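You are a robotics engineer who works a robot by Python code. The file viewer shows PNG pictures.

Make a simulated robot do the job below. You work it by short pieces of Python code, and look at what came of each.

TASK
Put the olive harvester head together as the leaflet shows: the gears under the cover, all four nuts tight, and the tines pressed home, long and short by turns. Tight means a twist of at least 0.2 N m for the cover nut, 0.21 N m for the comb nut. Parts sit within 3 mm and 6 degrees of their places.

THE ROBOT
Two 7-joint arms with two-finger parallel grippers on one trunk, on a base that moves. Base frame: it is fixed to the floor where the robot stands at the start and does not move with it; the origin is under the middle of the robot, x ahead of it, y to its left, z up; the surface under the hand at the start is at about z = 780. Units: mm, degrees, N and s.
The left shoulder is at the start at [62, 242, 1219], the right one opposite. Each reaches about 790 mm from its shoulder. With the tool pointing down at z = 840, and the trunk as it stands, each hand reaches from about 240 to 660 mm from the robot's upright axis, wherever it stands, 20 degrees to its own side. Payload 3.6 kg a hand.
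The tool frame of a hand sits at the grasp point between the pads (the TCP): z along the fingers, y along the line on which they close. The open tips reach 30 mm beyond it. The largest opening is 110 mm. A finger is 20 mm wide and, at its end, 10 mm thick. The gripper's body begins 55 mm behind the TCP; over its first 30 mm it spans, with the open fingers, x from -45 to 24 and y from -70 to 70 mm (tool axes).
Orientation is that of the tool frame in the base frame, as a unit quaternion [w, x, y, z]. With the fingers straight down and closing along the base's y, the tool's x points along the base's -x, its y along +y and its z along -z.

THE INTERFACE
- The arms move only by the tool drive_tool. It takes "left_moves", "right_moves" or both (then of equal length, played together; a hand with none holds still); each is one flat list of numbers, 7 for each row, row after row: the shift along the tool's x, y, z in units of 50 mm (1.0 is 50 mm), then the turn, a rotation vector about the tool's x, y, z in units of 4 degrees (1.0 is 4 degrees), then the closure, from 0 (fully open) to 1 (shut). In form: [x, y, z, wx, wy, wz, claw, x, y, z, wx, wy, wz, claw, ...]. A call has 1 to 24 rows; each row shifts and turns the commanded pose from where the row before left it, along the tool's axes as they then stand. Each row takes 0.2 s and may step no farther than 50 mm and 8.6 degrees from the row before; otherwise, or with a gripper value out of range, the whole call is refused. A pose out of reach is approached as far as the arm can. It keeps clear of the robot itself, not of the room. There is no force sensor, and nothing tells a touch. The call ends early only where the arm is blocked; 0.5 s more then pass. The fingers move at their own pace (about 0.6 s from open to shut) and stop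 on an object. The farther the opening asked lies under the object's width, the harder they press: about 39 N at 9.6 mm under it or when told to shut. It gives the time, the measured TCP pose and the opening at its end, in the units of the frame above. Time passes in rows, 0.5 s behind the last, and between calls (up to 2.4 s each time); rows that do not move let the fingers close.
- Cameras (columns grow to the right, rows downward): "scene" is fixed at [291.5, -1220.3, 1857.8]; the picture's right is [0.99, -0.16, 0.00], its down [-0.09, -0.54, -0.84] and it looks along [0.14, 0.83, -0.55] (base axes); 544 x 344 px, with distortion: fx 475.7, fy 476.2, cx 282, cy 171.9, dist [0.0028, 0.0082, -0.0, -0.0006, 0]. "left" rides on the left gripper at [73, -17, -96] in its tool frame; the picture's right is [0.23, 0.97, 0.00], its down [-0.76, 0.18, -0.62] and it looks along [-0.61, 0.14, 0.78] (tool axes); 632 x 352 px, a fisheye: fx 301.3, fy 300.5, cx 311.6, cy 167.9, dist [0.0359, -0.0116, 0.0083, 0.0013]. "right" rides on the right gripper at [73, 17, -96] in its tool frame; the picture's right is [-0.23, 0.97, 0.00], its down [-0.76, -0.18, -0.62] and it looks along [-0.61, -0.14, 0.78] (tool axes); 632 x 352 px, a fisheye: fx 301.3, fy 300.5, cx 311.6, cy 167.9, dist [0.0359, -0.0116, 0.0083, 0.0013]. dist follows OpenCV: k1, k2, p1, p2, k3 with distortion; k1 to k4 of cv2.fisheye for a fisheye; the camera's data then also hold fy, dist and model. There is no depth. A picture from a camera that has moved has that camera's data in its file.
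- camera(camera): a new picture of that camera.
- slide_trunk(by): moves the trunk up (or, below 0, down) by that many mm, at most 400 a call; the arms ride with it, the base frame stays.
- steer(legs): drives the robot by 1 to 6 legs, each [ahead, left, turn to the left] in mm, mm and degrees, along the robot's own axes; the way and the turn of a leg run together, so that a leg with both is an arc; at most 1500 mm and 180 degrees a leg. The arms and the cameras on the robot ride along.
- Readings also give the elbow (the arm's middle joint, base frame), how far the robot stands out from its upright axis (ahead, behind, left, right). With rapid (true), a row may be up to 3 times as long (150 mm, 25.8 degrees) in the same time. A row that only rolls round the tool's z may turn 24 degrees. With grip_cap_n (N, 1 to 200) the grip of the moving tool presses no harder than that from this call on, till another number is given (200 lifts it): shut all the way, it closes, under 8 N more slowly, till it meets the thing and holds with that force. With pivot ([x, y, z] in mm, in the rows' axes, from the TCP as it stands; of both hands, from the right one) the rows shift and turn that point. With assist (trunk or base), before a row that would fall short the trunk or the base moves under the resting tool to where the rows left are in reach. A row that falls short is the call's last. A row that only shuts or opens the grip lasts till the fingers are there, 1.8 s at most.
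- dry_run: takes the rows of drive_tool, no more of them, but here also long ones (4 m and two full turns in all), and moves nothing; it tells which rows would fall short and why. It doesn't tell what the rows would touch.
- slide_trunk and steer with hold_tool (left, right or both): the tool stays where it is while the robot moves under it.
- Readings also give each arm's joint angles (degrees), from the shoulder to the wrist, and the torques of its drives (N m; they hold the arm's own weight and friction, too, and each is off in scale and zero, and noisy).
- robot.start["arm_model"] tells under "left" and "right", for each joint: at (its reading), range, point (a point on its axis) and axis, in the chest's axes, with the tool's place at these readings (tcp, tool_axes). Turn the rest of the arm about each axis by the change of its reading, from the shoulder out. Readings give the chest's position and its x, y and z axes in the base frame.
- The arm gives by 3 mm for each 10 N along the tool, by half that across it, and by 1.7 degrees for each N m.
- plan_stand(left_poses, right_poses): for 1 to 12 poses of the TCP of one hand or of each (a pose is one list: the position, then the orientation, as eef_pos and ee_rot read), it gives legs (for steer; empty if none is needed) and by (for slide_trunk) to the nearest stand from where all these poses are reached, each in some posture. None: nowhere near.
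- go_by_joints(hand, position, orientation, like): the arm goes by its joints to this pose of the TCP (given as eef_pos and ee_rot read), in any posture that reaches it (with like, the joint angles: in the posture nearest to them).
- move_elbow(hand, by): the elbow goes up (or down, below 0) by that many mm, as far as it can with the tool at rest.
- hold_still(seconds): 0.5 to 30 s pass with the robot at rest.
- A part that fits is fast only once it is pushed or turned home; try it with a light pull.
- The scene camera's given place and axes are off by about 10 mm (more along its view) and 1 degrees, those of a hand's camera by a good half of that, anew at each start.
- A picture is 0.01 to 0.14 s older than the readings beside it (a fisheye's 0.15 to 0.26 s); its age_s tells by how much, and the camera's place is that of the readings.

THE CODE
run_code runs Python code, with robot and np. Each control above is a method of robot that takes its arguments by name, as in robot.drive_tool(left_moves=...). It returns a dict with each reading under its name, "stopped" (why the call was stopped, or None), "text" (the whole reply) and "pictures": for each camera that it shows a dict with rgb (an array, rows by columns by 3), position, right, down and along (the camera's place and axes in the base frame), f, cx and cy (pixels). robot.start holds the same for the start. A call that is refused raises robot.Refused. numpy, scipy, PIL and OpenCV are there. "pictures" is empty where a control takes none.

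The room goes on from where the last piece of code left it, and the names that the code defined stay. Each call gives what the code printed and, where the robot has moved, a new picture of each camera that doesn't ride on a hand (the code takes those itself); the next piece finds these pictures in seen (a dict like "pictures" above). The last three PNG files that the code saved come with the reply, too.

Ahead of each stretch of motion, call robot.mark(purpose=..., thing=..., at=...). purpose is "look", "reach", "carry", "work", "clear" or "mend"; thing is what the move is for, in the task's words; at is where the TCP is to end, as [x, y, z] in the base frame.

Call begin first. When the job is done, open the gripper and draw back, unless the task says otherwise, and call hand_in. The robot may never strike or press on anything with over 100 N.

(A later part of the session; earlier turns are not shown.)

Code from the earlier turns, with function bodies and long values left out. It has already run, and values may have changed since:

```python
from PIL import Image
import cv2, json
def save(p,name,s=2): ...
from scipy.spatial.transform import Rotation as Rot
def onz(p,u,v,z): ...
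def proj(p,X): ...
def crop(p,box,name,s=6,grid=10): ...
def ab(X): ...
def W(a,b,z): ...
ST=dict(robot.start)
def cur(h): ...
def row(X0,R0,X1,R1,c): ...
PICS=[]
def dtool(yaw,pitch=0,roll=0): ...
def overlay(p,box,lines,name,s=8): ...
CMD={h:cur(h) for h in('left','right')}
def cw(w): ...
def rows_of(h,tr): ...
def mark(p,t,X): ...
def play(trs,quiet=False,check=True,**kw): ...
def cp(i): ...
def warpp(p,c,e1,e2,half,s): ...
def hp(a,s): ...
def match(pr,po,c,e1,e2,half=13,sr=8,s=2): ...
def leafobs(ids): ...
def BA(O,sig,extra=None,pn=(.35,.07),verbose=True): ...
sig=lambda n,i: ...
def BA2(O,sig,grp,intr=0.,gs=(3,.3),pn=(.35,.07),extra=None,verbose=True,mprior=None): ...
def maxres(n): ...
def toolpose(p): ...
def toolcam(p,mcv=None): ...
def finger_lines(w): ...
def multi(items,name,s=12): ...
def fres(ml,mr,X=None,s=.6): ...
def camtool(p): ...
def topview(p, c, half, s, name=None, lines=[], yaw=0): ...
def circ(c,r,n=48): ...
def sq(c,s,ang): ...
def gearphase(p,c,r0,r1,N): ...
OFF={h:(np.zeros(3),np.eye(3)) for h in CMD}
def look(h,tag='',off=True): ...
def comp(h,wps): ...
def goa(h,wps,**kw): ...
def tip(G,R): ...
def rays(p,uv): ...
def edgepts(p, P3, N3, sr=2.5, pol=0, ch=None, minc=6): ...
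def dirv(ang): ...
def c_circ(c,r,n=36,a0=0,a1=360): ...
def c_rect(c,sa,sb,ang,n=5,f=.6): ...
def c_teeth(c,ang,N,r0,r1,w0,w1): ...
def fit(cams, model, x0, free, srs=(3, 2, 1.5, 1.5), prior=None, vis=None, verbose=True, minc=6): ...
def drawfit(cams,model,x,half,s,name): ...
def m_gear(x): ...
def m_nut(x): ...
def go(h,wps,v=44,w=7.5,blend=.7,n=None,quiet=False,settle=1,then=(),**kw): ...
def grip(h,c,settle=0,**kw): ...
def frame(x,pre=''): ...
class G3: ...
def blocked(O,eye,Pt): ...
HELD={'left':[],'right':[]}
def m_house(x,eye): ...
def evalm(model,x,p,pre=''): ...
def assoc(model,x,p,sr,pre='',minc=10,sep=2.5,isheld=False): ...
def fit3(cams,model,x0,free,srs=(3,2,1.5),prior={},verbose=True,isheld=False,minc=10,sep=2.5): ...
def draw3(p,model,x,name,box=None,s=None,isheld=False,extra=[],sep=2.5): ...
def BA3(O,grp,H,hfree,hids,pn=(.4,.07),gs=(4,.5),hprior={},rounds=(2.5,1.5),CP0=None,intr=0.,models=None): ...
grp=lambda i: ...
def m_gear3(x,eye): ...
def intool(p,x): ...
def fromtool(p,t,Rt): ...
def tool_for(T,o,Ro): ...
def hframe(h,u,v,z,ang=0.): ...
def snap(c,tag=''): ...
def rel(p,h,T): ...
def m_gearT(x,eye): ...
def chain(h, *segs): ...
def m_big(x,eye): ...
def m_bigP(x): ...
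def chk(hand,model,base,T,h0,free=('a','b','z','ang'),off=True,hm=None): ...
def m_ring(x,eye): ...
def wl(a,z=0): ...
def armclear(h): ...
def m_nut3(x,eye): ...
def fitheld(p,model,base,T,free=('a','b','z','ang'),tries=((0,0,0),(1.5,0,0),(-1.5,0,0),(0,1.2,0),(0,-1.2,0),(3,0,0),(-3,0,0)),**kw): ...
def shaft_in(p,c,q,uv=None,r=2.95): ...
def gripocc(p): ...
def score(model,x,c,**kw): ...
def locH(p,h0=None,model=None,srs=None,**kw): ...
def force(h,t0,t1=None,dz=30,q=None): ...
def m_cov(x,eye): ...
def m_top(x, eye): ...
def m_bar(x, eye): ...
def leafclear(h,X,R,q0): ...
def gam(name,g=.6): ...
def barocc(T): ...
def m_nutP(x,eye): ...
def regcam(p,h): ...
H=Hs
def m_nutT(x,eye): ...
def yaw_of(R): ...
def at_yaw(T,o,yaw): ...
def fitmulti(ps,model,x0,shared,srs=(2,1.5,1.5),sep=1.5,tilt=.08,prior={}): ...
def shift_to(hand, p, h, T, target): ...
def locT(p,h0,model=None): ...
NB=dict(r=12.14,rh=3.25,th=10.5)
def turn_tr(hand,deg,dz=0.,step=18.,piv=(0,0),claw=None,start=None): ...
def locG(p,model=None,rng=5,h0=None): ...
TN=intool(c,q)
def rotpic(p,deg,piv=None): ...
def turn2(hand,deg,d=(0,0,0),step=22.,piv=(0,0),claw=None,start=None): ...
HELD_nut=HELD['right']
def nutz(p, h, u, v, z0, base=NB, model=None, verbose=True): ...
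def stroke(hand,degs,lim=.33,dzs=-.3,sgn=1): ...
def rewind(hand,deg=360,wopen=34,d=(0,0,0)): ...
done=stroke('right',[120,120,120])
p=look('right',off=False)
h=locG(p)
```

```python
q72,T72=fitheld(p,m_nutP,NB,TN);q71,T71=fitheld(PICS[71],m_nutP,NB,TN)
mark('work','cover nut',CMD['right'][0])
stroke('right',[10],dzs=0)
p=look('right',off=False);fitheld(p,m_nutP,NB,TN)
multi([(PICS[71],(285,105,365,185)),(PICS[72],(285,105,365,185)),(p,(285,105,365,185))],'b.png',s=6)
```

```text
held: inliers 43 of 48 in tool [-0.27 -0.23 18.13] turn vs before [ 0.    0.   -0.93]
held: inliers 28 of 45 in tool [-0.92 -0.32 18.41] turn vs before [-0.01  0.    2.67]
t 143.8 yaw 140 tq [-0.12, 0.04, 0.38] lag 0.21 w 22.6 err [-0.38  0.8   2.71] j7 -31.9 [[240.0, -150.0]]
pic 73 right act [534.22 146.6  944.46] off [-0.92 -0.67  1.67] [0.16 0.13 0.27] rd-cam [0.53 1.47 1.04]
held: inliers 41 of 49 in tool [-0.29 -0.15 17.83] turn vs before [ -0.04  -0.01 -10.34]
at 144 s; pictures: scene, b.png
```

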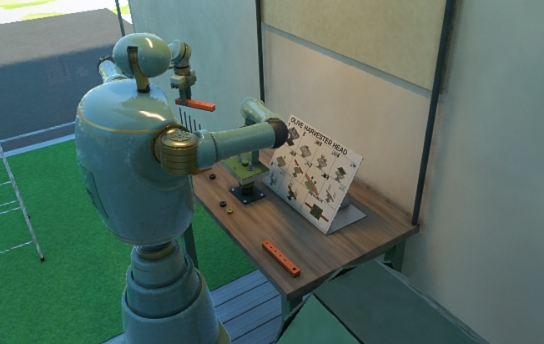

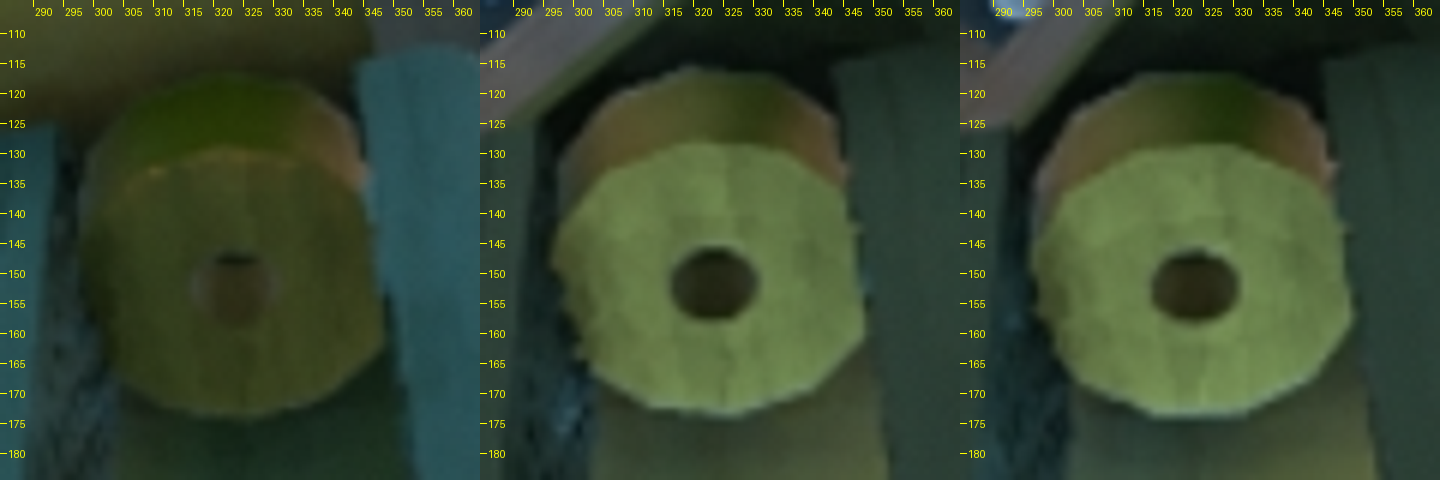

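```python
tr=turn2('right',25);r=play({'right':tr},quiet=True,grip_cap_n=200,rapid=True)
print(ST['right_joint torques'],ST['right_grip_width'],np.degrees(Rot.from_matrix(cur('right')[1].T@CMD['right'][1]).as_rotvec()))
p=look('right',off=False);fitheld(p,m_nutP,NB,TN);h=locG(p);nutz(p,h,47.1,0,34.5);h73=locG(PICS[73]);nutz(PICS[73],h73,47.1,0,34.5)
```

```text
[21.41, -1.93, 8.76, -0.5, -0.29, 0.36, 0.0] 22.0 [0.04 0.11 0.11]
pic 74 right act [535.13 145.62 943.04] off [-0.01 -1.65  0.25] [ 0.16  0.13 -0.03] rd-cam [0.44 2.31 1.56]
held: inliers 37 of 46 in tool [-1.57 -0.28 18.22] turn vs before [-0.02  0.01 -6.13]
housing a=487.78 b=147.57 z=890.60 ang=-0.41 rx=0.03 ry=0.23 inl 115 207
nut [46.79 -0.01 34.4 ] ang 7.7 inl 38 46
housing a=486.54 b=148.00 z=891.56 ang=-0.68 rx=-0.06 ry=0.35 inl 136 228
nut [47.11 -0.3  34.98] ang 10.4 inl 42 49
at 145 s; pictures: scene
```

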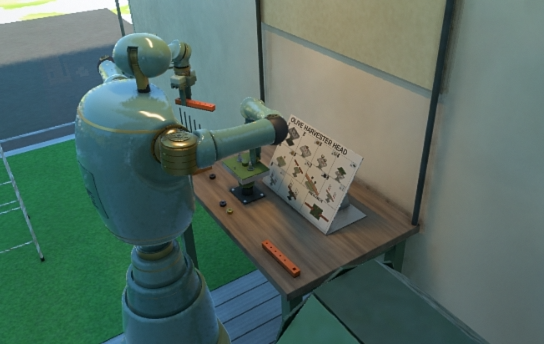

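```python
tr=turn2('right',3);r=play({'right':tr},quiet=True)
print(ST['right_joint torques'],ST['right_grip_width'],np.degrees(Rot.from_matrix(cur('right')[1].T@CMD['right'][1]).as_rotvec()))
p=look('right',off=False);fitheld(p,m_nutP,NB,TN);h=locG(p);nutz(p,h,47.1,0,34.5);save(p,'a.png',2)
```

```text
[22.61, -2.4, 8.66, -0.51, -0.14, 0.46, 0.01] 21.8 [0.26 0.02 0.17]
pic 75 right act [534.43 146.55 943.86] off [-0.7  -0.72  1.07] [-0.09  0.37  0.28] rd-cam [0.98 1.77 0.84]
held: inliers 38 of 46 in tool [-1.04 -0.2  17.65] turn vs before [-0.01  0.04 -6.23]
housing a=487.05 b=149.52 z=891.47 ang=-2.02 rx=-0.17 ry=0.35 inl 117 209
nut [46.8  -0.01 34.48] ang 8.2 inl 37 48
at 146 s; pictures: scene, a.png
```

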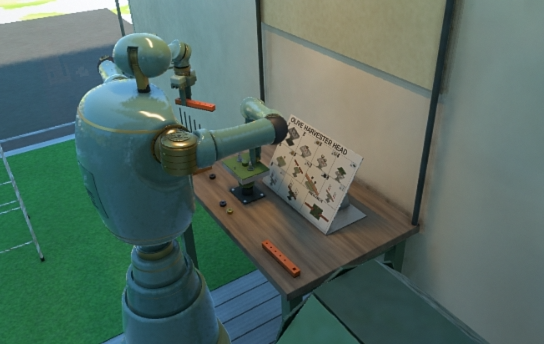

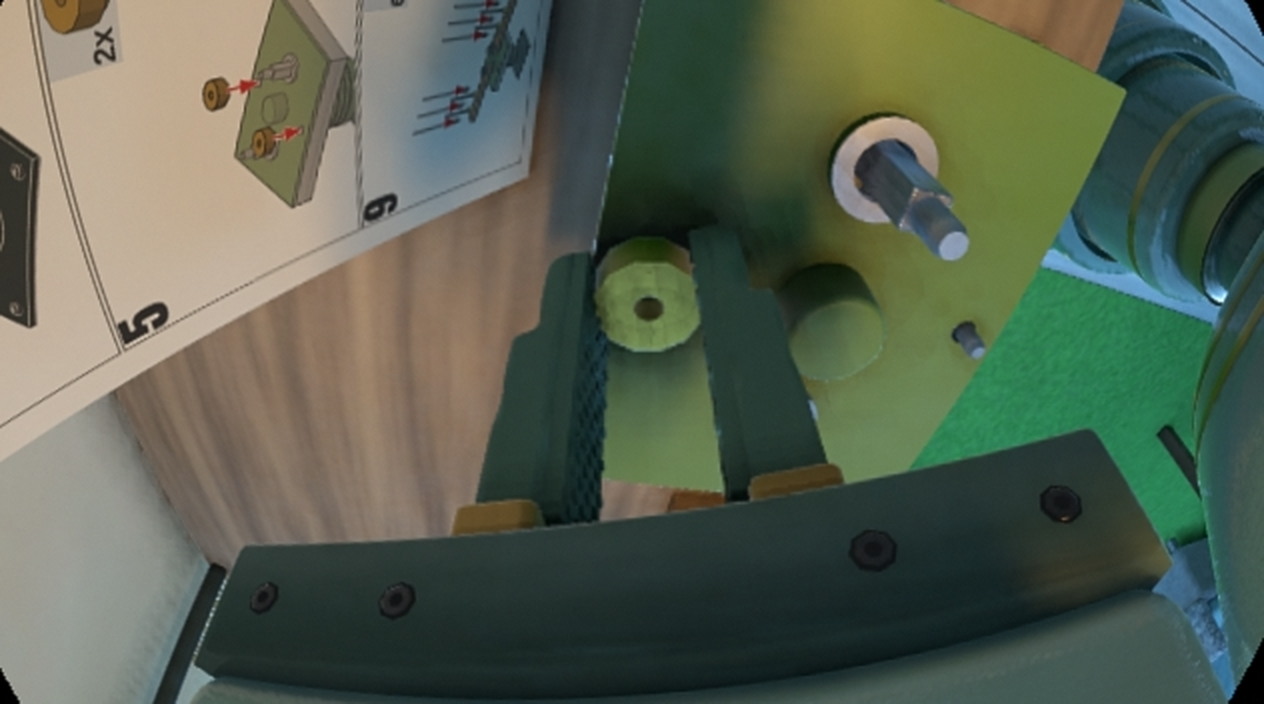

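```python
def nutface(p,T=None,s=24,half=11):
    c=cp(p);q,T2=fitheld(p,m_nutP,NB,T or TN);X,R=camtool(p);o=frame(q)[0]
    g=np.arange(-half*s,half*s)/s;U,V=np.meshgrid(g,g)
    Pw=o+U[...,None]*R[:,1]+V[...,None]*(-R[:,0]);uv=proj(c,Pw).astype(np.float32)
    im=cv2.remap(p['rgb'].astype(np.float32),uv[...,0],uv[...,1],cv2.INTER_CUBIC).mean(2)
    m=((np.hypot(U,V)>4.2)&(np.hypot(U,V)<10.3)).astype(np.float32)
    bl=cv2.GaussianBlur(im*m,(0,0),2.0*s)/(cv2.GaussianBlur(m,(0,0),2.0*s)+1e-6)
    return (im/bl-1)*m,m
ids=[61,63,69,71,72,73,74,75];F={i:nutface(PICS[i],s=16) for i in ids}
ims=[np.clip(128+F[i][0]*1300,0,255).astype(np.uint8) for i in ids]
Image.fromarray(np.vstack([np.hstack(ims[:4]),np.hstack(ims[4:])])).save('a.png')
def xc(i,j):
    A,m=F[i];B=F[j][0];n=A.shape[0];out=[]
    for d in range(-180,180):
        Bd=cv2.warpAffine(B,cv2.getRotationMatrix2D((n/2,n/2),d,1),(n,n));out.append((A*Bd).sum()/np.sqrt((A*A).sum()*(Bd*Bd).sum()))
    out=np.array(out);k=[k for k in range(360) if out[k]>out[k-1] and out[k]>out[(k+1)%360]];k=sorted(k,key=lambda k:-out[k])[:3]
    print(i,j,[(kk-180,round(float(out[kk]),2)) for kk in k])
for i,j in[(61,63),(61,72),(71,72),(72,73),(73,74),(74,75),(72,74)]:xc(i,j)
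```

```text
held: inliers 39 of 45 in tool [-0.24 -0.21 16.98] turn vs before [0.01 0.   1.74]
held: inliers 32 of 45 in tool [-0.68 -0.22 17.69] turn vs before [0.01 0.   1.51]
held: inliers 29 of 47 in tool [-0.08 -0.31 18.27] turn vs before [0.   0.   0.74]
held: inliers 28 of 45 in tool [-0.92 -0.32 18.41] turn vs before [-0.01  0.    2.67]
held: inliers 43 of 48 in tool [-0.27 -0.23 18.13] turn vs before [ 0.    0.   -0.93]
held: inliers 41 of 49 in tool [-0.29 -0.15 17.83] turn vs before [ -0.04  -0.01 -10.34]
held: inliers 37 of 46 in tool [-1.57 -0.28 18.22] turn vs before [-0.02  0.01 -6.13]
held: inliers 38 of 46 in tool [-1.04 -0.2  17.65] turn vs before [-0.01  0.04 -6.23]
61 63 [(0, 0.95), (148, 0.07), (-147, 0.07)]
61 72 [(0, 0.9), (-28, 0.26), (35, 0.22)]
71 72 [(0, 0.83), (147, 0.04), (179, 0.04)]
72 73 [(1, 0.76), (152, 0.14), (-156, 0.13)]
73 74 [(0, 0.82), (28, 0.18), (-46, 0.18)]
74 75 [(0, 0.96), (-36, 0.2), (35, 0.2)]
72 74 [(0, 0.84), (36, 0.2), (148, 0.14)]
at 146 s; pictures: a.png
```

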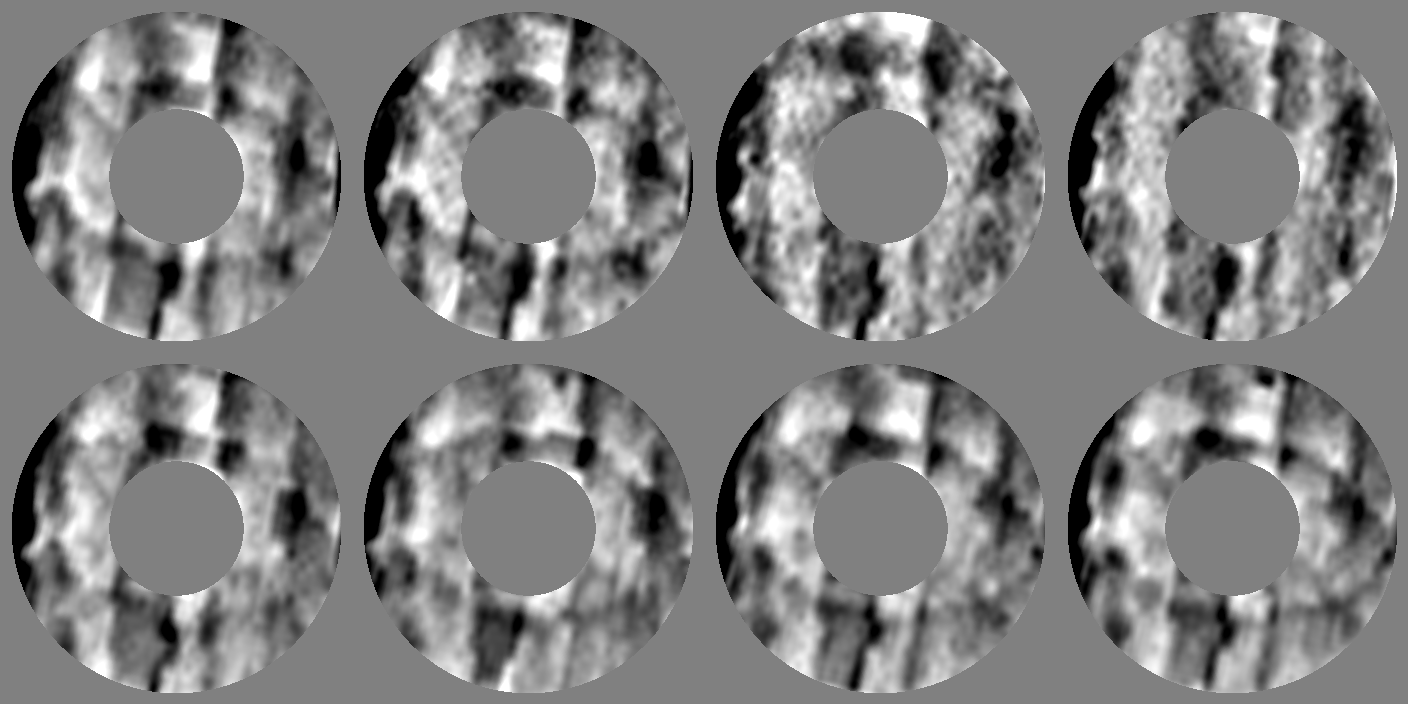

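```python
def nutang(p,T=None,base=NB,model=m_nutP,hm=None):
    h=hm or locG(p);q,T2=fitheld(p,model,base,T or TN);t,an=rel(p,h,T2);print('   nut angle mod 30: %.1f'%(an%30));return an
for i in(71,72,73,74,75):nutang(PICS[i])
tr=turn2('right',14,step=7);r=play({'right':tr},quiet=True)
print(ST['right_joint torques'],ST['right_grip_width'],np.degrees(Rot.from_matrix(cur('right')[1].T@CMD['right'][1]).as_rotvec()))
p=look('right',off=False);nutang(p)
multi([(PICS[74],(285,105,365,185)),(PICS[75],(285,105,365,185)),(p,(285,105,365,185))],'b.png',s=6)
```

```text
housing a=487.80 b=146.58 z=890.82 ang=-0.38 rx=0.03 ry=0.01 inl 127 209
held: inliers 28 of 45 in tool [-0.92 -0.32 18.41] turn vs before [-0.01  0.    2.67]
part in housing [46.73  0.27 34.87] ang -113.35 tilt [ 0.12 -0.17]
   nut angle mod 30: 6.7
housing a=485.66 b=147.78 z=890.48 ang=-0.65 rx=-0.06 ry=0.34 inl 129 217
held: inliers 43 of 48 in tool [-0.27 -0.23 18.13] turn vs before [ 0.    0.   -0.93]
part in housing [47.41 -0.43 35.32] ang 131.02 tilt [-0.37 -0.04]
   nut angle mod 30: 11.0
housing a=486.54 b=148.00 z=891.56 ang=-0.68 rx=-0.06 ry=0.35 inl 136 228
held: inliers 41 of 49 in tool [-0.29 -0.15 17.83] turn vs before [ -0.04  -0.01 -10.34]
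part in housing [47.3  -0.53 35.36] ang 130.24 tilt [-0.22 -0.23]
   nut angle mod 30: 10.2
housing a=487.78 b=147.57 z=890.60 ang=-0.41 rx=0.03 ry=0.23 inl 115 207
held: inliers 37 of 46 in tool [-1.57 -0.28 18.22] turn vs before [-0.02  0.01 -6.13]
part in housing [46.76 -0.01 34.4 ] ang 100.46 tilt [-0.12 -0.13]
   nut angle mod 30: 10.5
housing a=487.05 b=149.52 z=891.47 ang=-2.02 rx=-0.17 ry=0.35 inl 117 209
held: inliers 38 of 46 in tool [-1.04 -0.2  17.65] turn vs before [-0.01  0.04 -6.23]
part in housing [46.89 -0.41 35.02] ang 99.49 tilt [-0.04 -0.04]
   nut angle mod 30: 9.5
[22.28, -1.62, 8.28, -1.39, -0.17, 0.63, 0.61] 21.5 [0.31 0.09 0.94]
pic 76 right act [534.98 147.94 943.58] off [-0.15  0.67  0.79] [0.07 0.2  0.9 ] rd-cam [-0.16 -1.87  0.62]
housing a=487.18 b=151.88 z=890.65 ang=-2.14 rx=0.01 ry=0.01 inl 80 224
held: inliers 39 of 45 in tool [ 0.2  -0.09 17.12] turn vs before [-0.01  0.03 -8.13]
part in housing [47.97 -2.31 35.82] ang 88.13 tilt [ 0.15 -0.02]
   nut angle mod 30: 28.1
at 147 s; pictures: scene, b.png
```

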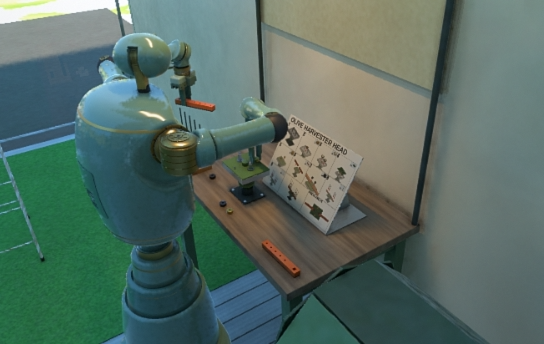

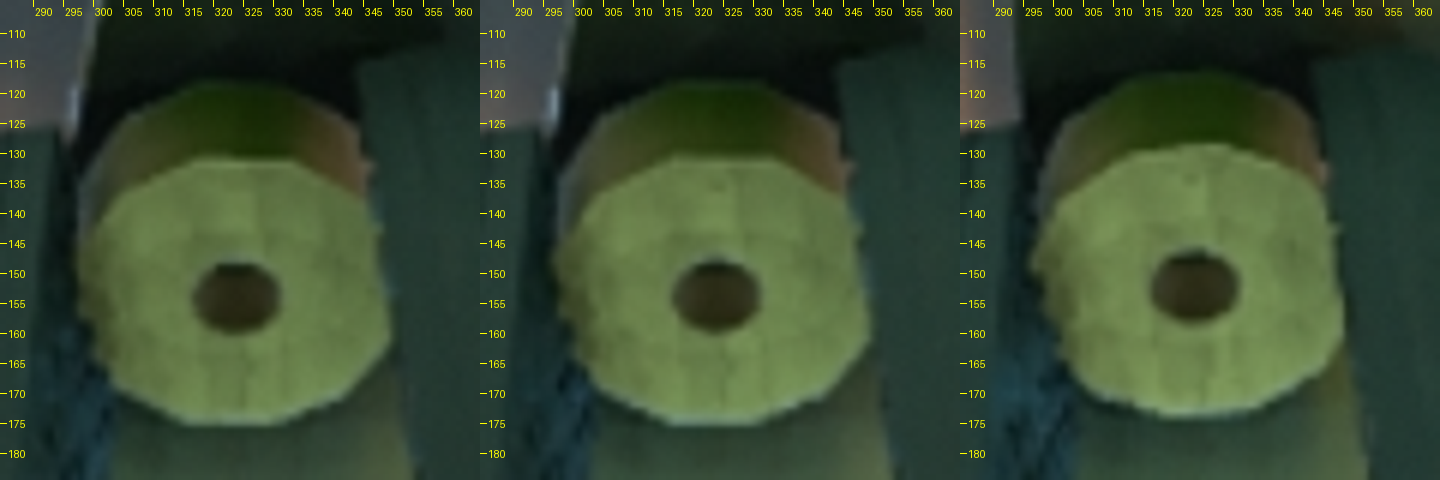

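```python
X,R=CMD['right'];OFF['right']=(np.zeros(3),np.eye(3))
Xn=W(371,74,858)
segs=[('g',cw(44)),('m',[(X+[0,0,62],R,cw(44)),(W(420,85,1005),dtool(30),cw(44)),(W(371,74,965),dtool(0),cw(44)),(Xn,dtool(0),cw(44))],dict(v=44,w=8)),('s',1)]
tr=chain('right',*segs)
for t in tr: print(ab(t[0]),round(yaw_of(t[1])))
print(robot.dry_run(right_moves=sum(rows_of('right',tr[:24]),[]))['text'])
```

```text
[535.14 147.27 942.79] 98
[534.69 147.03 964.11] 98
[531.01 145.04 993.57] 96
[ 521.38  139.83 1003.72] 90
[ 508.97  133.12 1004.81] 83
[ 496.23  126.23 1004.86] 75
[ 483.48  119.33 1004.88] 67
[ 470.74  112.44 1004.91] 60
[ 457.99  105.55 1004.93] 52
[ 445.24   98.66 1004.95] 45
[ 432.51   91.89 1004.65] 37
[ 419.89   86.13 1001.92] 30
[407.48  82.31 994.47] 22
[395.18  79.43 984.69] 15
[383.29  76.76 973.62] 8
[374.44  74.77 954.79] 2
[371.34  74.08 921.3 ] 0
[371.01  74.   880.75] 0
[371.  74. 858.] 0
[371.  74. 858.] 0
every row is in reach
at 147 s; pictures: scene
```

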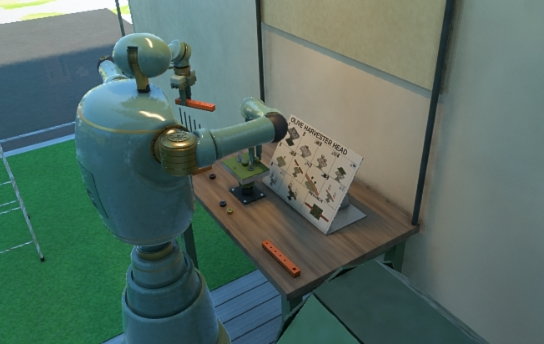

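```python
mark('clear','cover nut',X+[0,0,62])
segs=[('g',cw(36)),('m',[(X+[0,0,62],R,cw(36)),(W(420,85,1005),dtool(30),cw(44)),(W(371,74,965),dtool(0),cw(44)),(Xn,dtool(0),cw(44))],dict(v=44,w=8)),('s',1)]
tr=chain('right',*segs)
mark('reach','cover nut',W(371,74,810))
play({'right':tr});HELD['right']=[]
p=look('right');save(p,'a.png',2)
```

```text
Traceback (most recent call last):
  File "code114", line 5, in <module>
    play({'right':tr});HELD['right']=[]
    ~~~~^^^^^^^^^^^^^^
  File "code13", line 9, in play
    if 'every row is in reach' not in tx: raise RuntimeError('dry: '+tx)
                                          ^^^^^^^^^^^^^^^^^^^^^^^^^^^^^^
RuntimeError: dry: right hand would fall short: row 16 (row 16: the arm would meet the robot's body; short by 4.0 mm and 1.0 degrees; another posture of the arm reaches the last pose; with assist the robot looks for a place from which the rows are in reach)
at 147 s; pictures: scene
```

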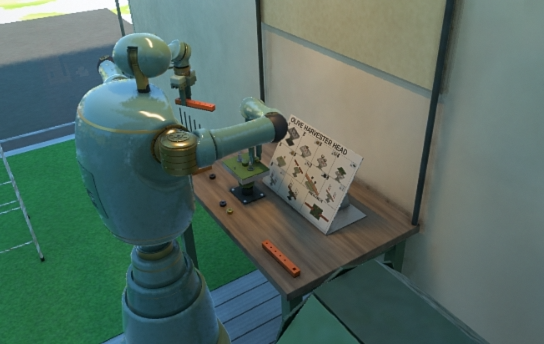

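```python
def dtest(h,segs,short=True):
    tr=chain(h,*segs);rows=sum(rows_of(h,tr),[])
    if len(tr)>24:
        # thin out: long rows are allowed in a dry run
        idx=np.unique(np.round(np.linspace(0,len(tr)-1,24)).astype(int));X0,R0=CMD[h];rows=[]
        for i in idx: rows+=row(X0,R0,tr[i][0],tr[i][1],tr[i][2]);X0,R0=tr[i][:2]
        tr=[tr[i] for i in idx]
    tx=robot.dry_run(**{h+'_moves':[float(v) for v in rows]})['text']
    if 'every row' in tx: return 'ok'
    import re;k=int(re.search(r'row[s]? (\d+)',tx).group(1))-1
    return 'at %s yaw %.0f: '%(ab(tr[k][0]).round(),yaw_of(tr[k][1]))+tx[28:150]
for (a,b) in[(371,74),(372,130.5)]:
  for yw,da in[(0,0),(0,8),(0,16),(15,0),(15,12),(-15,0),(-15,12),(30,0),(-30,0)]:
    segs=[('m',[(X+[0,0,62],R,cw(36)),(W(430,b+10,1005),dtool(yw+30),cw(44)),(W(a+da,b,965),dtool(yw),cw(44)),(W(a+da*.6,b,880),dtool(yw),cw(44)),(W(a,b,855),dtool(yw),cw(44)),(W(a,b,809),dtool(yw),cw(44))],dict(v=44,w=8))]
    print(a,b,yw,da,dtest('right',segs))
```

```text
371 74 0 0 at [374.  75. 951.] yaw 2:  row 15 (row 15: the arm would meet the robot's body; short by 3.0 mm and 1.0 degrees; another posture of the arm reaches 
371 74 0 8 ok
371 74 0 16 ok
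371 74 15 0 ok
371 74 15 12 ok
371 74 -15 0 ok
371 74 -15 12 ok
371 74 30 0 ok
371 74 -30 0 ok
372 130.5 0 0 ok
372 130.5 0 8 ok
372 130.5 0 16 ok
372 130.5 15 0 ok
372 130.5 15 12 ok
372 130.5 -15 0 ok
372 130.5 -15 12 ok
372 130.5 30 0 ok
372 130.5 -30 0 ok
at 147 s; pictures: scene
```

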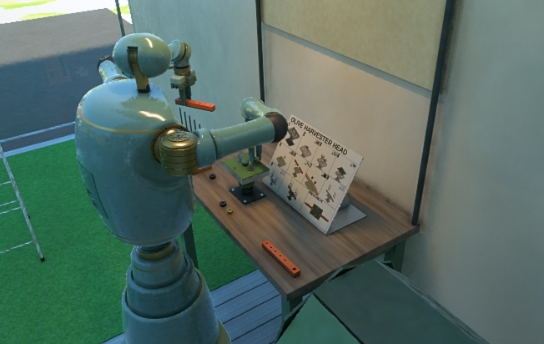

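```python
segs=[('g',cw(36)),('m',[(X+[0,0,62],R,cw(36)),(W(430,88,1005),dtool(32),cw(44)),(W(384,74,965),dtool(2),cw(44)),(W(377,74,890),dtool(0),cw(44)),(Xn,dtool(0),cw(44))],dict(v=44,w=8)),('s',1)]
tr=chain('right',*segs)
mark('reach','cover nut',W(371,74,810))
play({'right':tr});HELD['right']=[]
p=look('right');save(p,'a.png',2)
```

```text
right t 151.9 ab [369.2   75.38 858.5 ] yaw 0.3 err [-1.8   1.38  0.5 ] [-0.14 -0.09  0.32] w 44.6 
   q [103.5, 1.8, -130.9, 118.5, 90.7, -60.2, 135.1] tq [15.8, 0.12, 5.34, 0.33, 0.01, 0.19, 0.11] elb [ 450.57 -130.94 1236.9 ] chest z 1220.3
   roll room [[30.0, -300.0]]
pic 77 right act [369.19  74.46 857.88] off [-1.81  0.46 -0.12] [-0.16 -0.1   0.26] rd-cam [0.01 0.92 0.62]
at 152 s; pictures: scene, a.png
```

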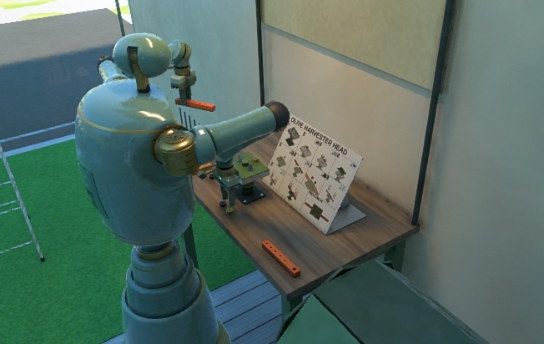

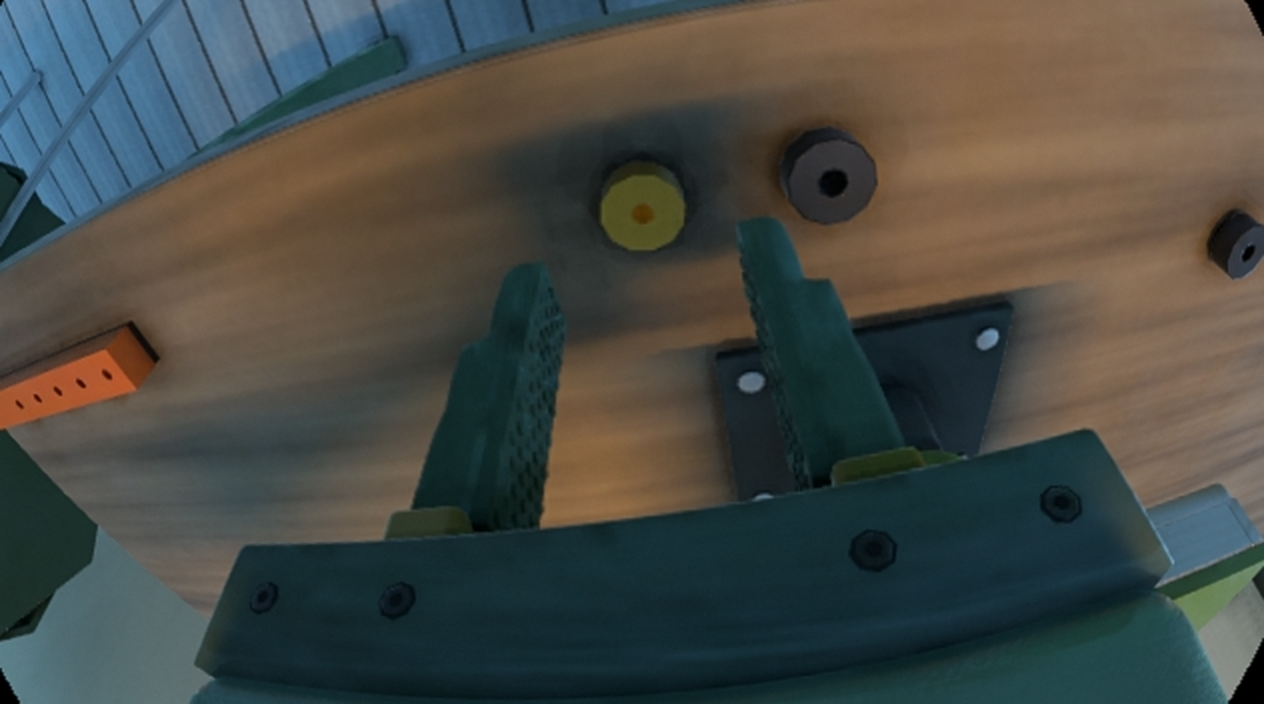

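```python
def fitnut(p,uv,z,base,free=('a','b','z','ang'),model=m_nutP,prior={},verbose=True):
    c=cp(p);best=None;o=ab(onz(c,uv[0],uv[1],z))
    for an in(0,10,20):
        q=fit3([c],model,{**base,'a':o[0],'b':o[1],'z':z,'ang':an,'rx':0,'ry':0},list(free),sep=0,verbose=False,prior=prior)
        ok,e,n,vis,uv_=assoc(model,q,c,1.5,sep=0);rs=np.abs(((uv_[ok]-e)*n).sum(1));sc=np.exp(-(rs/.3)**2).sum()
        if best is None or sc>best[0]:best=(sc,vis.sum(),q)
    if verbose:print({k:round(best[2][k],2) for k in set(free)|{'z'}},'score %.0f'%best[0],best[1])
    return best[2]
n2=fitnut(p,(321.5,106.5),791.3,NB)
n2z=fitnut(p,(321.5,106.5),791.3,NB,free=('a','b','ang','r','rh','th'))
NK=dict(r=13.5,rh=4.1,th=12.)
k1=fitnut(p,(416,91.5),791.3,NK,free=('a','b','ang','r','rh','th'))
draw3(cp(p),m_nutP,n2,'a.png',box=(290,70,355,135),s=12,sep=0);draw3(cp(p),m_nutP,k1,'b.png',box=(382,55,447,120),s=12,sep=0)
```

```text
{'a': 370.95, 'b': 73.43, 'ang': 16.29, 'z': 791.3} score 49 72
{'a': 371.0, 'b': 73.41, 'rh': 3.1, 'th': 10.94, 'ang': 16.19, 'r': 12.12, 'z': 791.3} score 56 72
{'a': 372.1, 'b': 129.69, 'rh': 4.34, 'th': 10.42, 'ang': 3.45, 'r': 13.46, 'z': 791.3} score 39 71
at 152 s; pictures: a.png, b.png
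```

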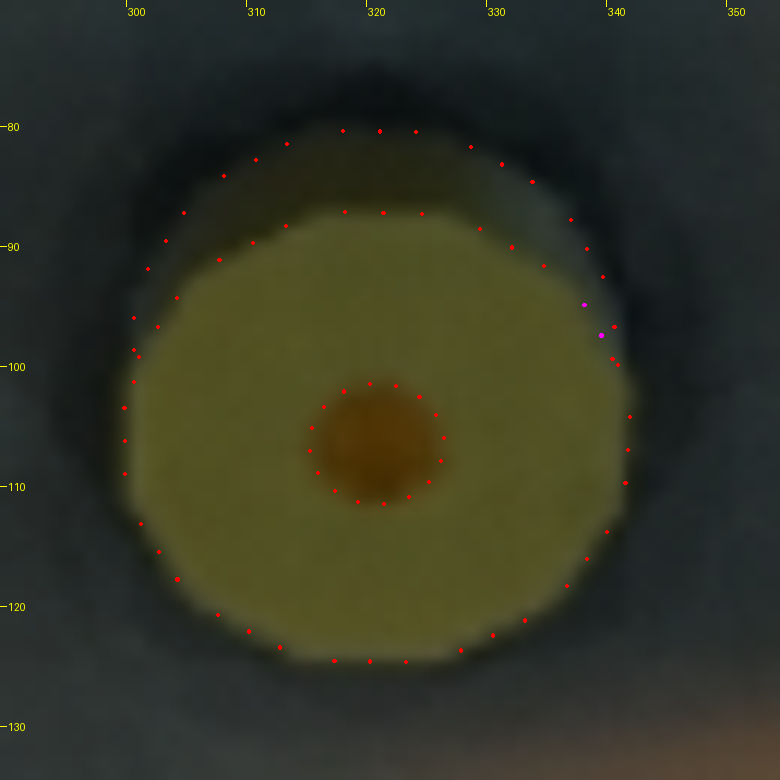

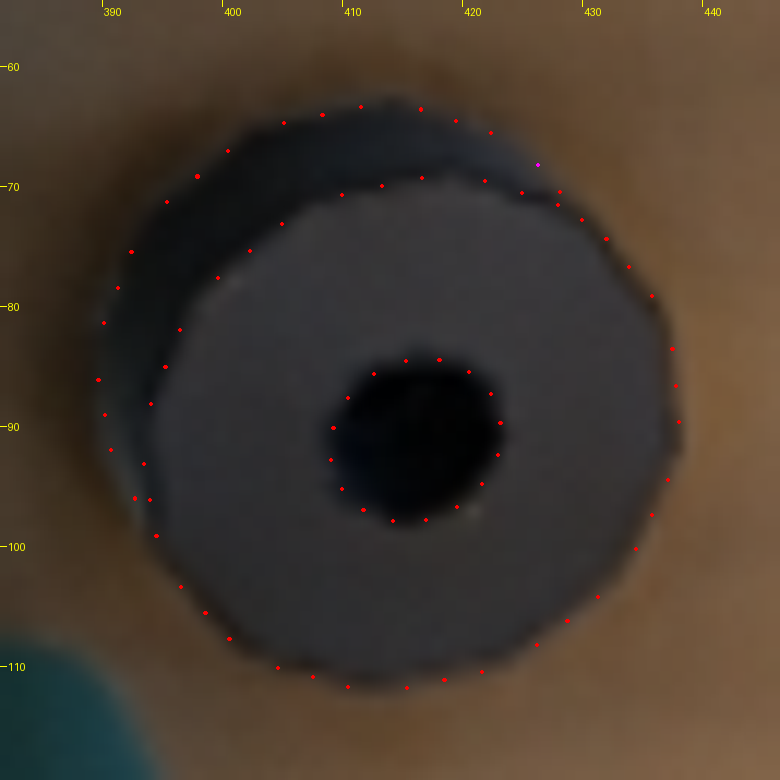

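```python
mark('reach','cover nut',W(370.7,73.7,810.5))
goa('right',[(W(370.7,73.7,810.6),dtool(0),cw(40))],v=26,settle=0,then=(1.0,))
HELD['right']=HELD_nut
p=look('right',off=False);save(p,'a.png',2)
q=fitnut(p,(323,151),791.3,NB,free=('a','b','ang'))
```

```text
right t 153.4 ab [369.68  73.3  812.5 ] yaw -0.3 err [-2.83  0.06  1.78] [-0.04  0.46 -0.  ] w 22.0 
   q [93.2, 4.0, -130.9, 112.5, 85.1, -63.3, 133.7] tq [16.28, -1.46, 5.36, 1.1, 0.06, 0.18, 0.14] elb [ 448.79 -143.53 1179.7 ] chest z 1220.8
   roll room [[40.0, -310.0]]
pic 78 right act [370.75  71.84 811.61] off [-1.76 -1.4   0.88] [-0.09  0.35  0.12] rd-cam [-1.07  1.46  0.89]
{'a': 371.72, 'b': 71.27, 'ang': 0.0, 'z': 791.3} score 0 0
at 153 s; pictures: scene, a.png
```

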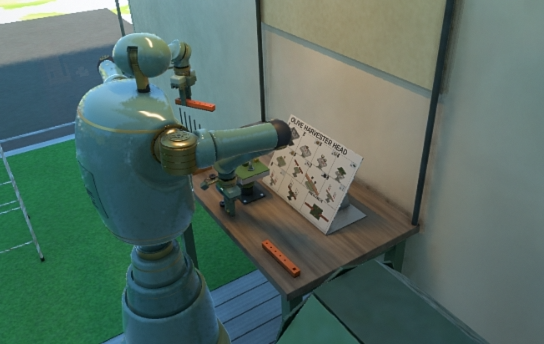

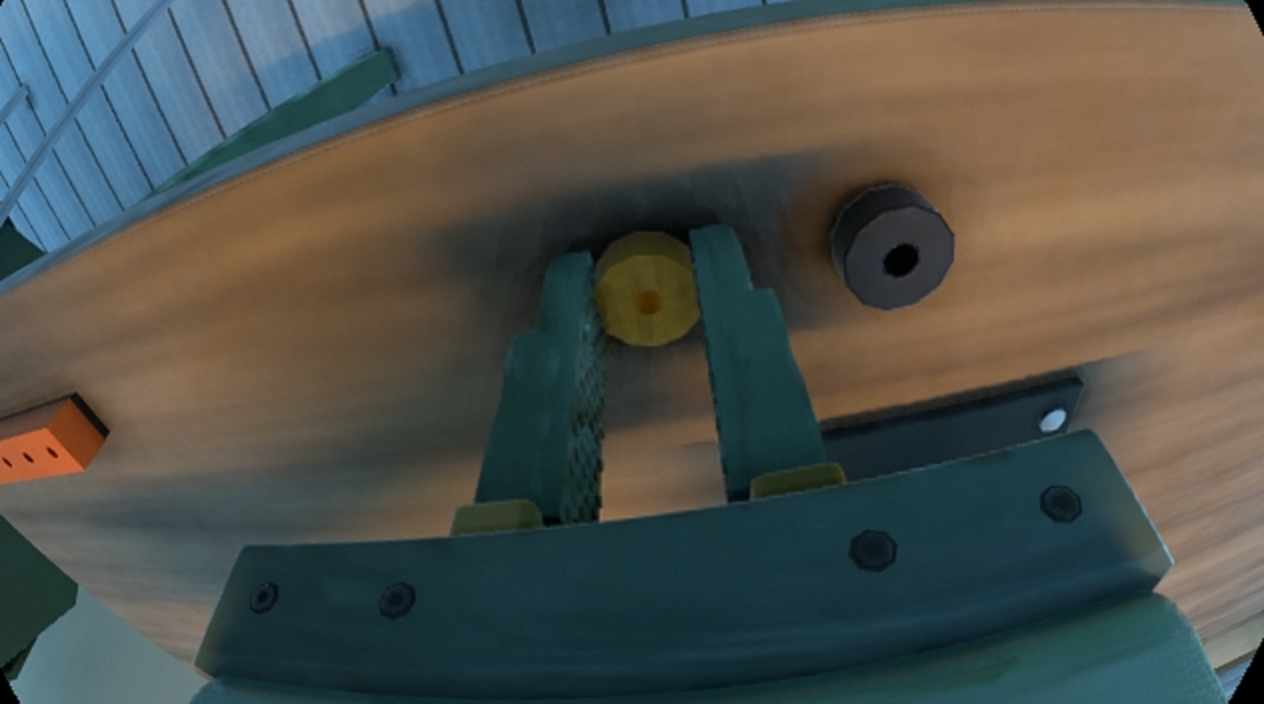

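```python
T0=(np.array([-.5,-.3,19.]),TN[1])
q,TN2=fitheld(p,m_nutP,NB,T0,tries=((0,0,0),(1,0,0),(-1,0,0),(0,0,1),(0,0,-1)))
print(q)
draw3(cp(p),m_nutP,q,'a.png',box=(285,105,365,185),s=10,isheld=True,sep=0)
k2=fit3([cp(PICS[77]),cp(PICS[78])],m_nutP,k1,['a','b','z','ang','r','rh','th'],sep=0)
k3=fitnut(p,(450,130),791.3,NK,free=('a','b','ang','r','rh','th'))
draw3(cp(p),m_nutP,k3,'b.png',box=(405,82,490,165),s=10,sep=0)
HH={**H,'a':487.5,'b':146.8,'z':890.8,'rx':0,'ry':0}
o=hframe(HH,-47.1,0,34.5+14)[0];Xf,Rf=at_yaw(TN2,o,270);print(ab(Xf))
segs=[('m',[(W(372,73.5,865),dtool(0)),(W(384,76,950),dtool(4)),(W(415,105,1000),dtool(60)),(W(440,146,1000),dtool(160)),(Xf+[0,0,12],dtool(250)),(Xf,dtool(270))],dict(v=44,w=20)),('s',1)]
print(dtest('right',segs))
for t in chain('right',*segs): print(ab(t[0]),round(yaw_of(t[1])))
```

```text
held: inliers 38 of 46 in tool [-0.02 -0.1  18.66] turn vs before [ 0.04  0.01 -5.36]
{'r': 12.14, 'rh': 3.25, 'th': 10.5, 'a': 370.6193270987941, 'b': 71.76507951593398, 'z': 792.9479571326804, 'ang': -15.817320290881012, 'rx': np.float64(-0.1436895881403789), 'ry': np.float64(0.439930598266463)}
a=369.92(0.18) b=128.44(0.11) z=795.79(0.31) ang=2.85(1.08) r=12.97(0.05) rh=4.17(0.04) th=9.85(0.15) n 136 mad 0.25
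{'a': 372.96, 'b': 130.25, 'rh': 4.33, 'th': 10.22, 'ang': 3.14, 'r': 13.44, 'z': 791.3} score 38 72
[440.5  147.09 957.96]
ok
[372.66  73.41 834.03] 0
[374.71  74.03 876.23] 1
[379.87  75.57 916.94] 3
[387.49  80.06 949.69] 12
[397.34  88.55 971.08] 28
[407.55  98.28 987.42] 47
[415.77 107.39 997.41] 67
[421.41 115.59 999.84] 86
[ 426.29  123.51 1000.  ] 105
[431.1  131.41 999.99] 124
[435.72 138.98 999.72] 144
[438.98 144.36 997.59] -197
[440.04 146.14 992.45] -178
[440.23 146.5  986.13] -158
[440.34 146.74 979.67] -139
[440.43 146.95 972.73] -120
[440.49 147.07 963.78] -101
[440.5  147.09 957.96] -90
[440.5  147.09 957.96] -90
at 153 s; pictures: scene, a.png, b.png
```

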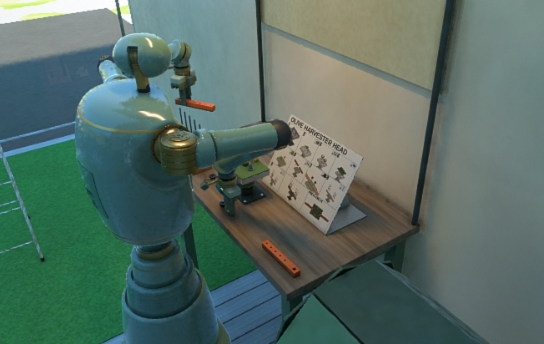

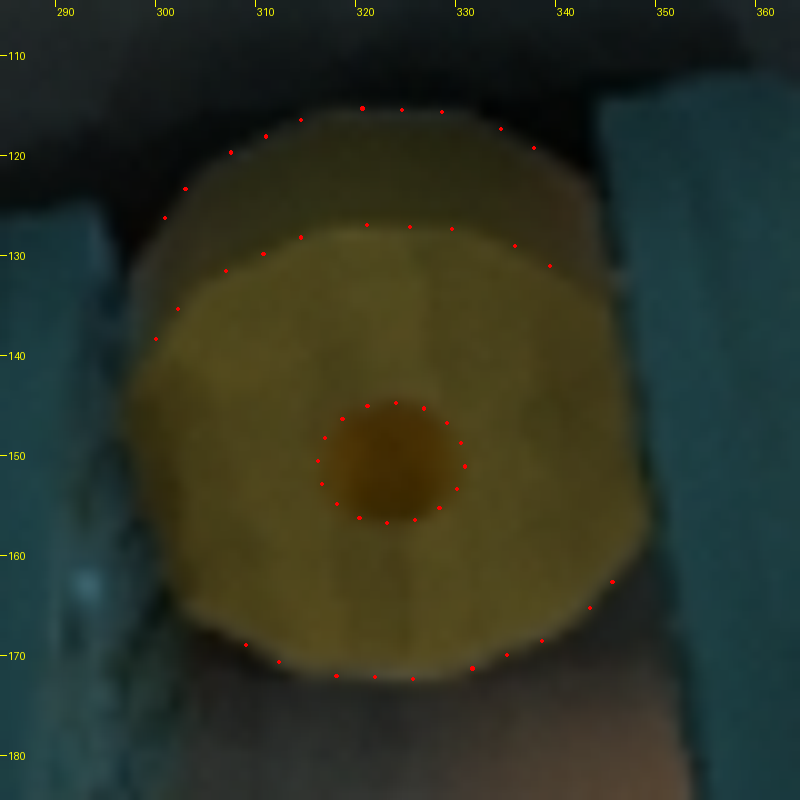

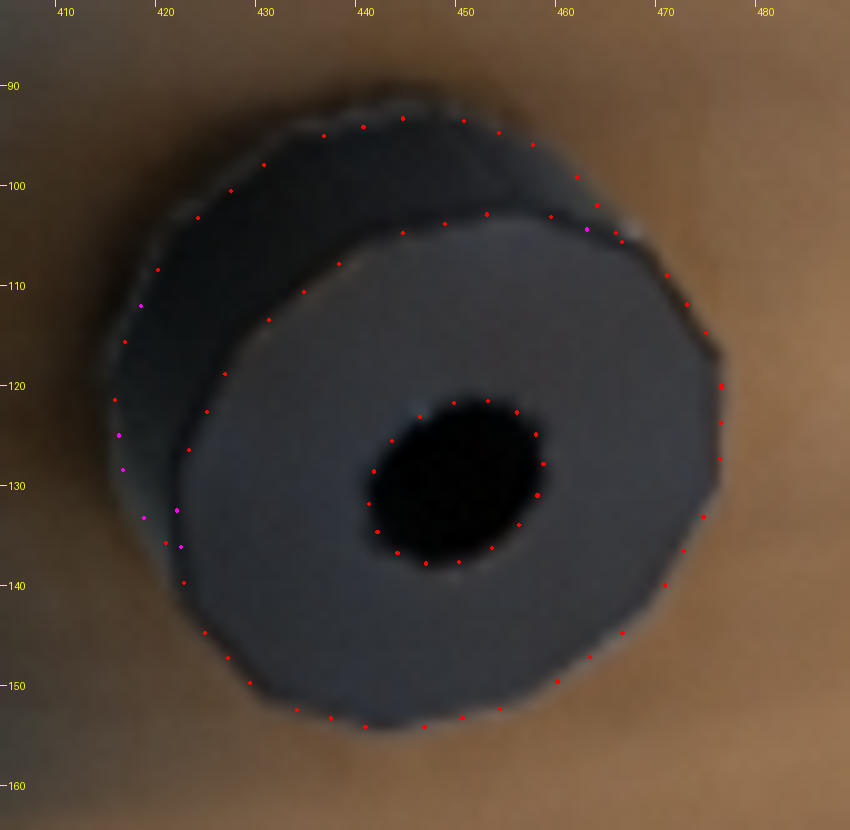

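```python
pl=snap('left');save(pl,'a.png',2)
crop(PICS[77],(596,98,632,146),'b.png',18,5)
print(proj(cp(pl),hframe(HH,47.1,0,30)[0]))
```

```text
[215.19 266.04]
at 153 s; pictures: a.png, b.png
```

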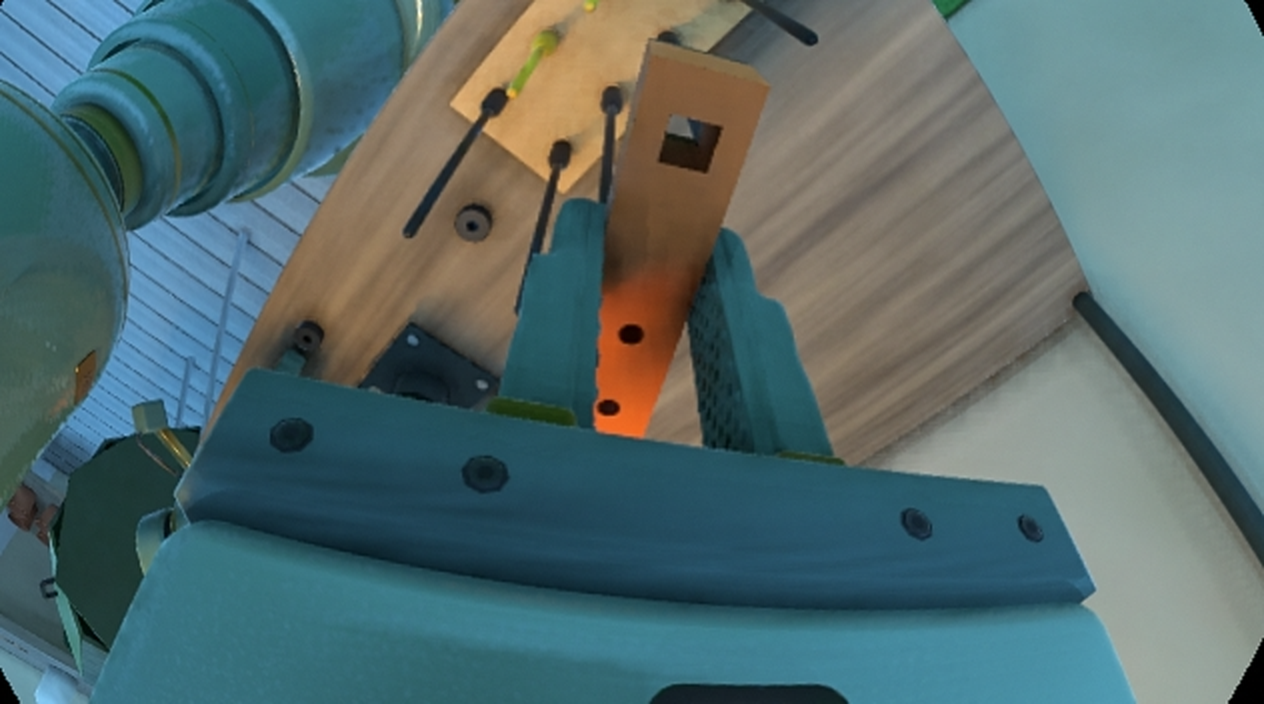

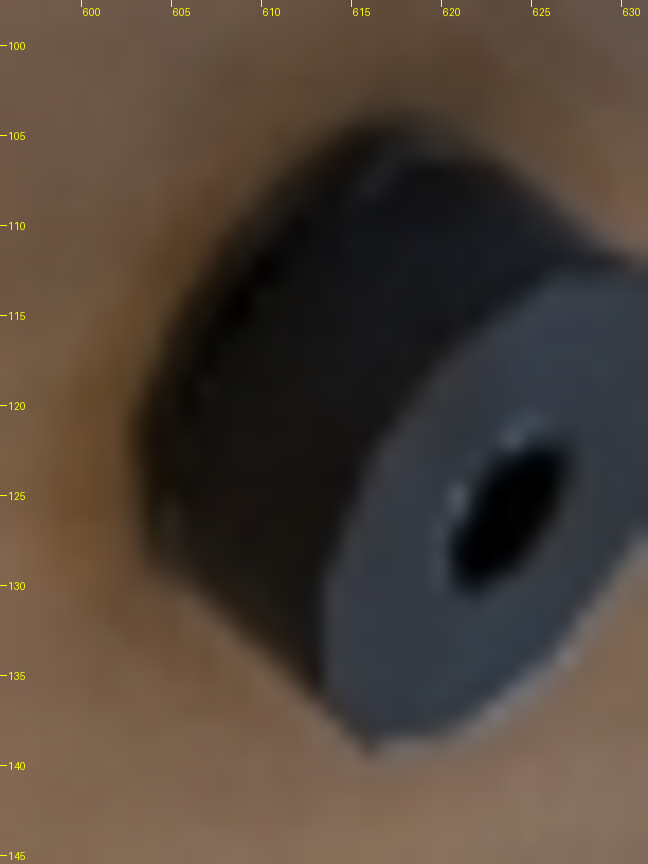

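```python
k4=fitnut(PICS[77],(623.7,126),791.3,dict(r=13.45,rh=4.3,th=13),free=('a','b','ang','th'))
c=cp(PICS[77]);o=frame(k4)[0]
ring=lambda o,r,dz:np.array([o+[r*np.cos(t),r*np.sin(t),dz] for t in np.linspace(0,2*np.pi,37)])
try: overlay(c,(596,98,632,146),[ring(o,13.7,0),ring(o,13.7,-12),ring(o,13.7,-15)],'b.png',18)
except Exception as e: print(e)
```

```text
{'a': 427.5, 'b': 327.28, 'th': 14.29, 'ang': -1.91, 'z': 791.3} score 33 57
too many values to unpack (expected 2)
at 153 s; pictures: b.png
```

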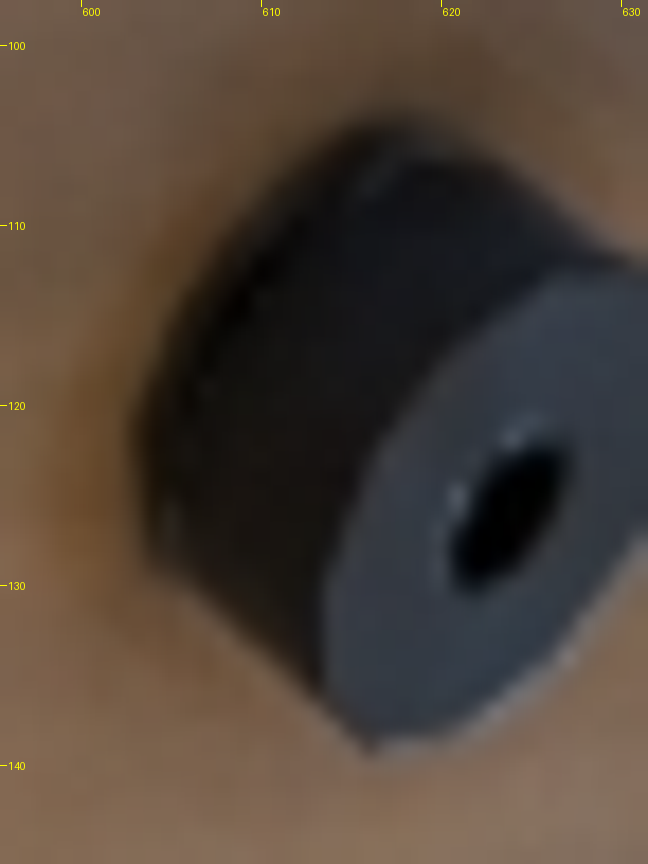

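```python
OFF['right']=(np.zeros(3),np.eye(3))
segs=[('m',[(W(372,73.5,865),dtool(0)),(W(384,76,950),dtool(4)),(W(415,105,992),dtool(60)),(W(438,144,990),dtool(160)),(Xf+[0,0,12],dtool(250)),(Xf,dtool(270))],dict(v=44,w=20)),('s',2)]
mark('carry','cover nut',at_yaw(TN2,hframe(HH,-47.1,0,39)[0],270)[0])
play({'right':chain('right',*segs)},rapid=True)
p=look('right');h=locG(p);q,T2=fitheld(p,m_nutP,NB,TN2);rel(p,h,T2);rel(p,h,TN2);save(p,'a.png',2)
```

```text
right t 157.7 ab [441.38 147.44 959.6 ] yaw -90.2 err [0.89 0.34 1.64] [-0.01 -0.41 -0.16] w 21.8 
   q [75.3, 4.7, -81.7, 102.6, 113.7, -125.0, -132.1] tq [17.82, -2.57, 7.07, 1.69, 0.08, 0.21, 0.17] elb [ 431.24 -140.81 1104.4 ] chest z 1220.2
   roll room [[360.0, -60.0]]
pic 80 right act [439.77 146.7  959.02] off [-0.73 -0.39  1.07] [ 0.   -0.27 -0.21] rd-cam [1.61 0.73 0.58]
housing a=487.01 b=145.32 z=891.73 ang=-0.59 rx=-0.06 ry=-0.09 inl 160 288
held: inliers 36 of 46 in tool [-0.22 -0.12 18.76] turn vs before [-0.   -0.    0.92]
part in housing [-47.21   0.63  48.6 ] ang -106.22 tilt [-0.1  -0.07]
part in housing [-47.18   0.83  48.7 ] ang -105.30 tilt [-0.1  -0.07]
at 158 s; pictures: scene, a.png
```

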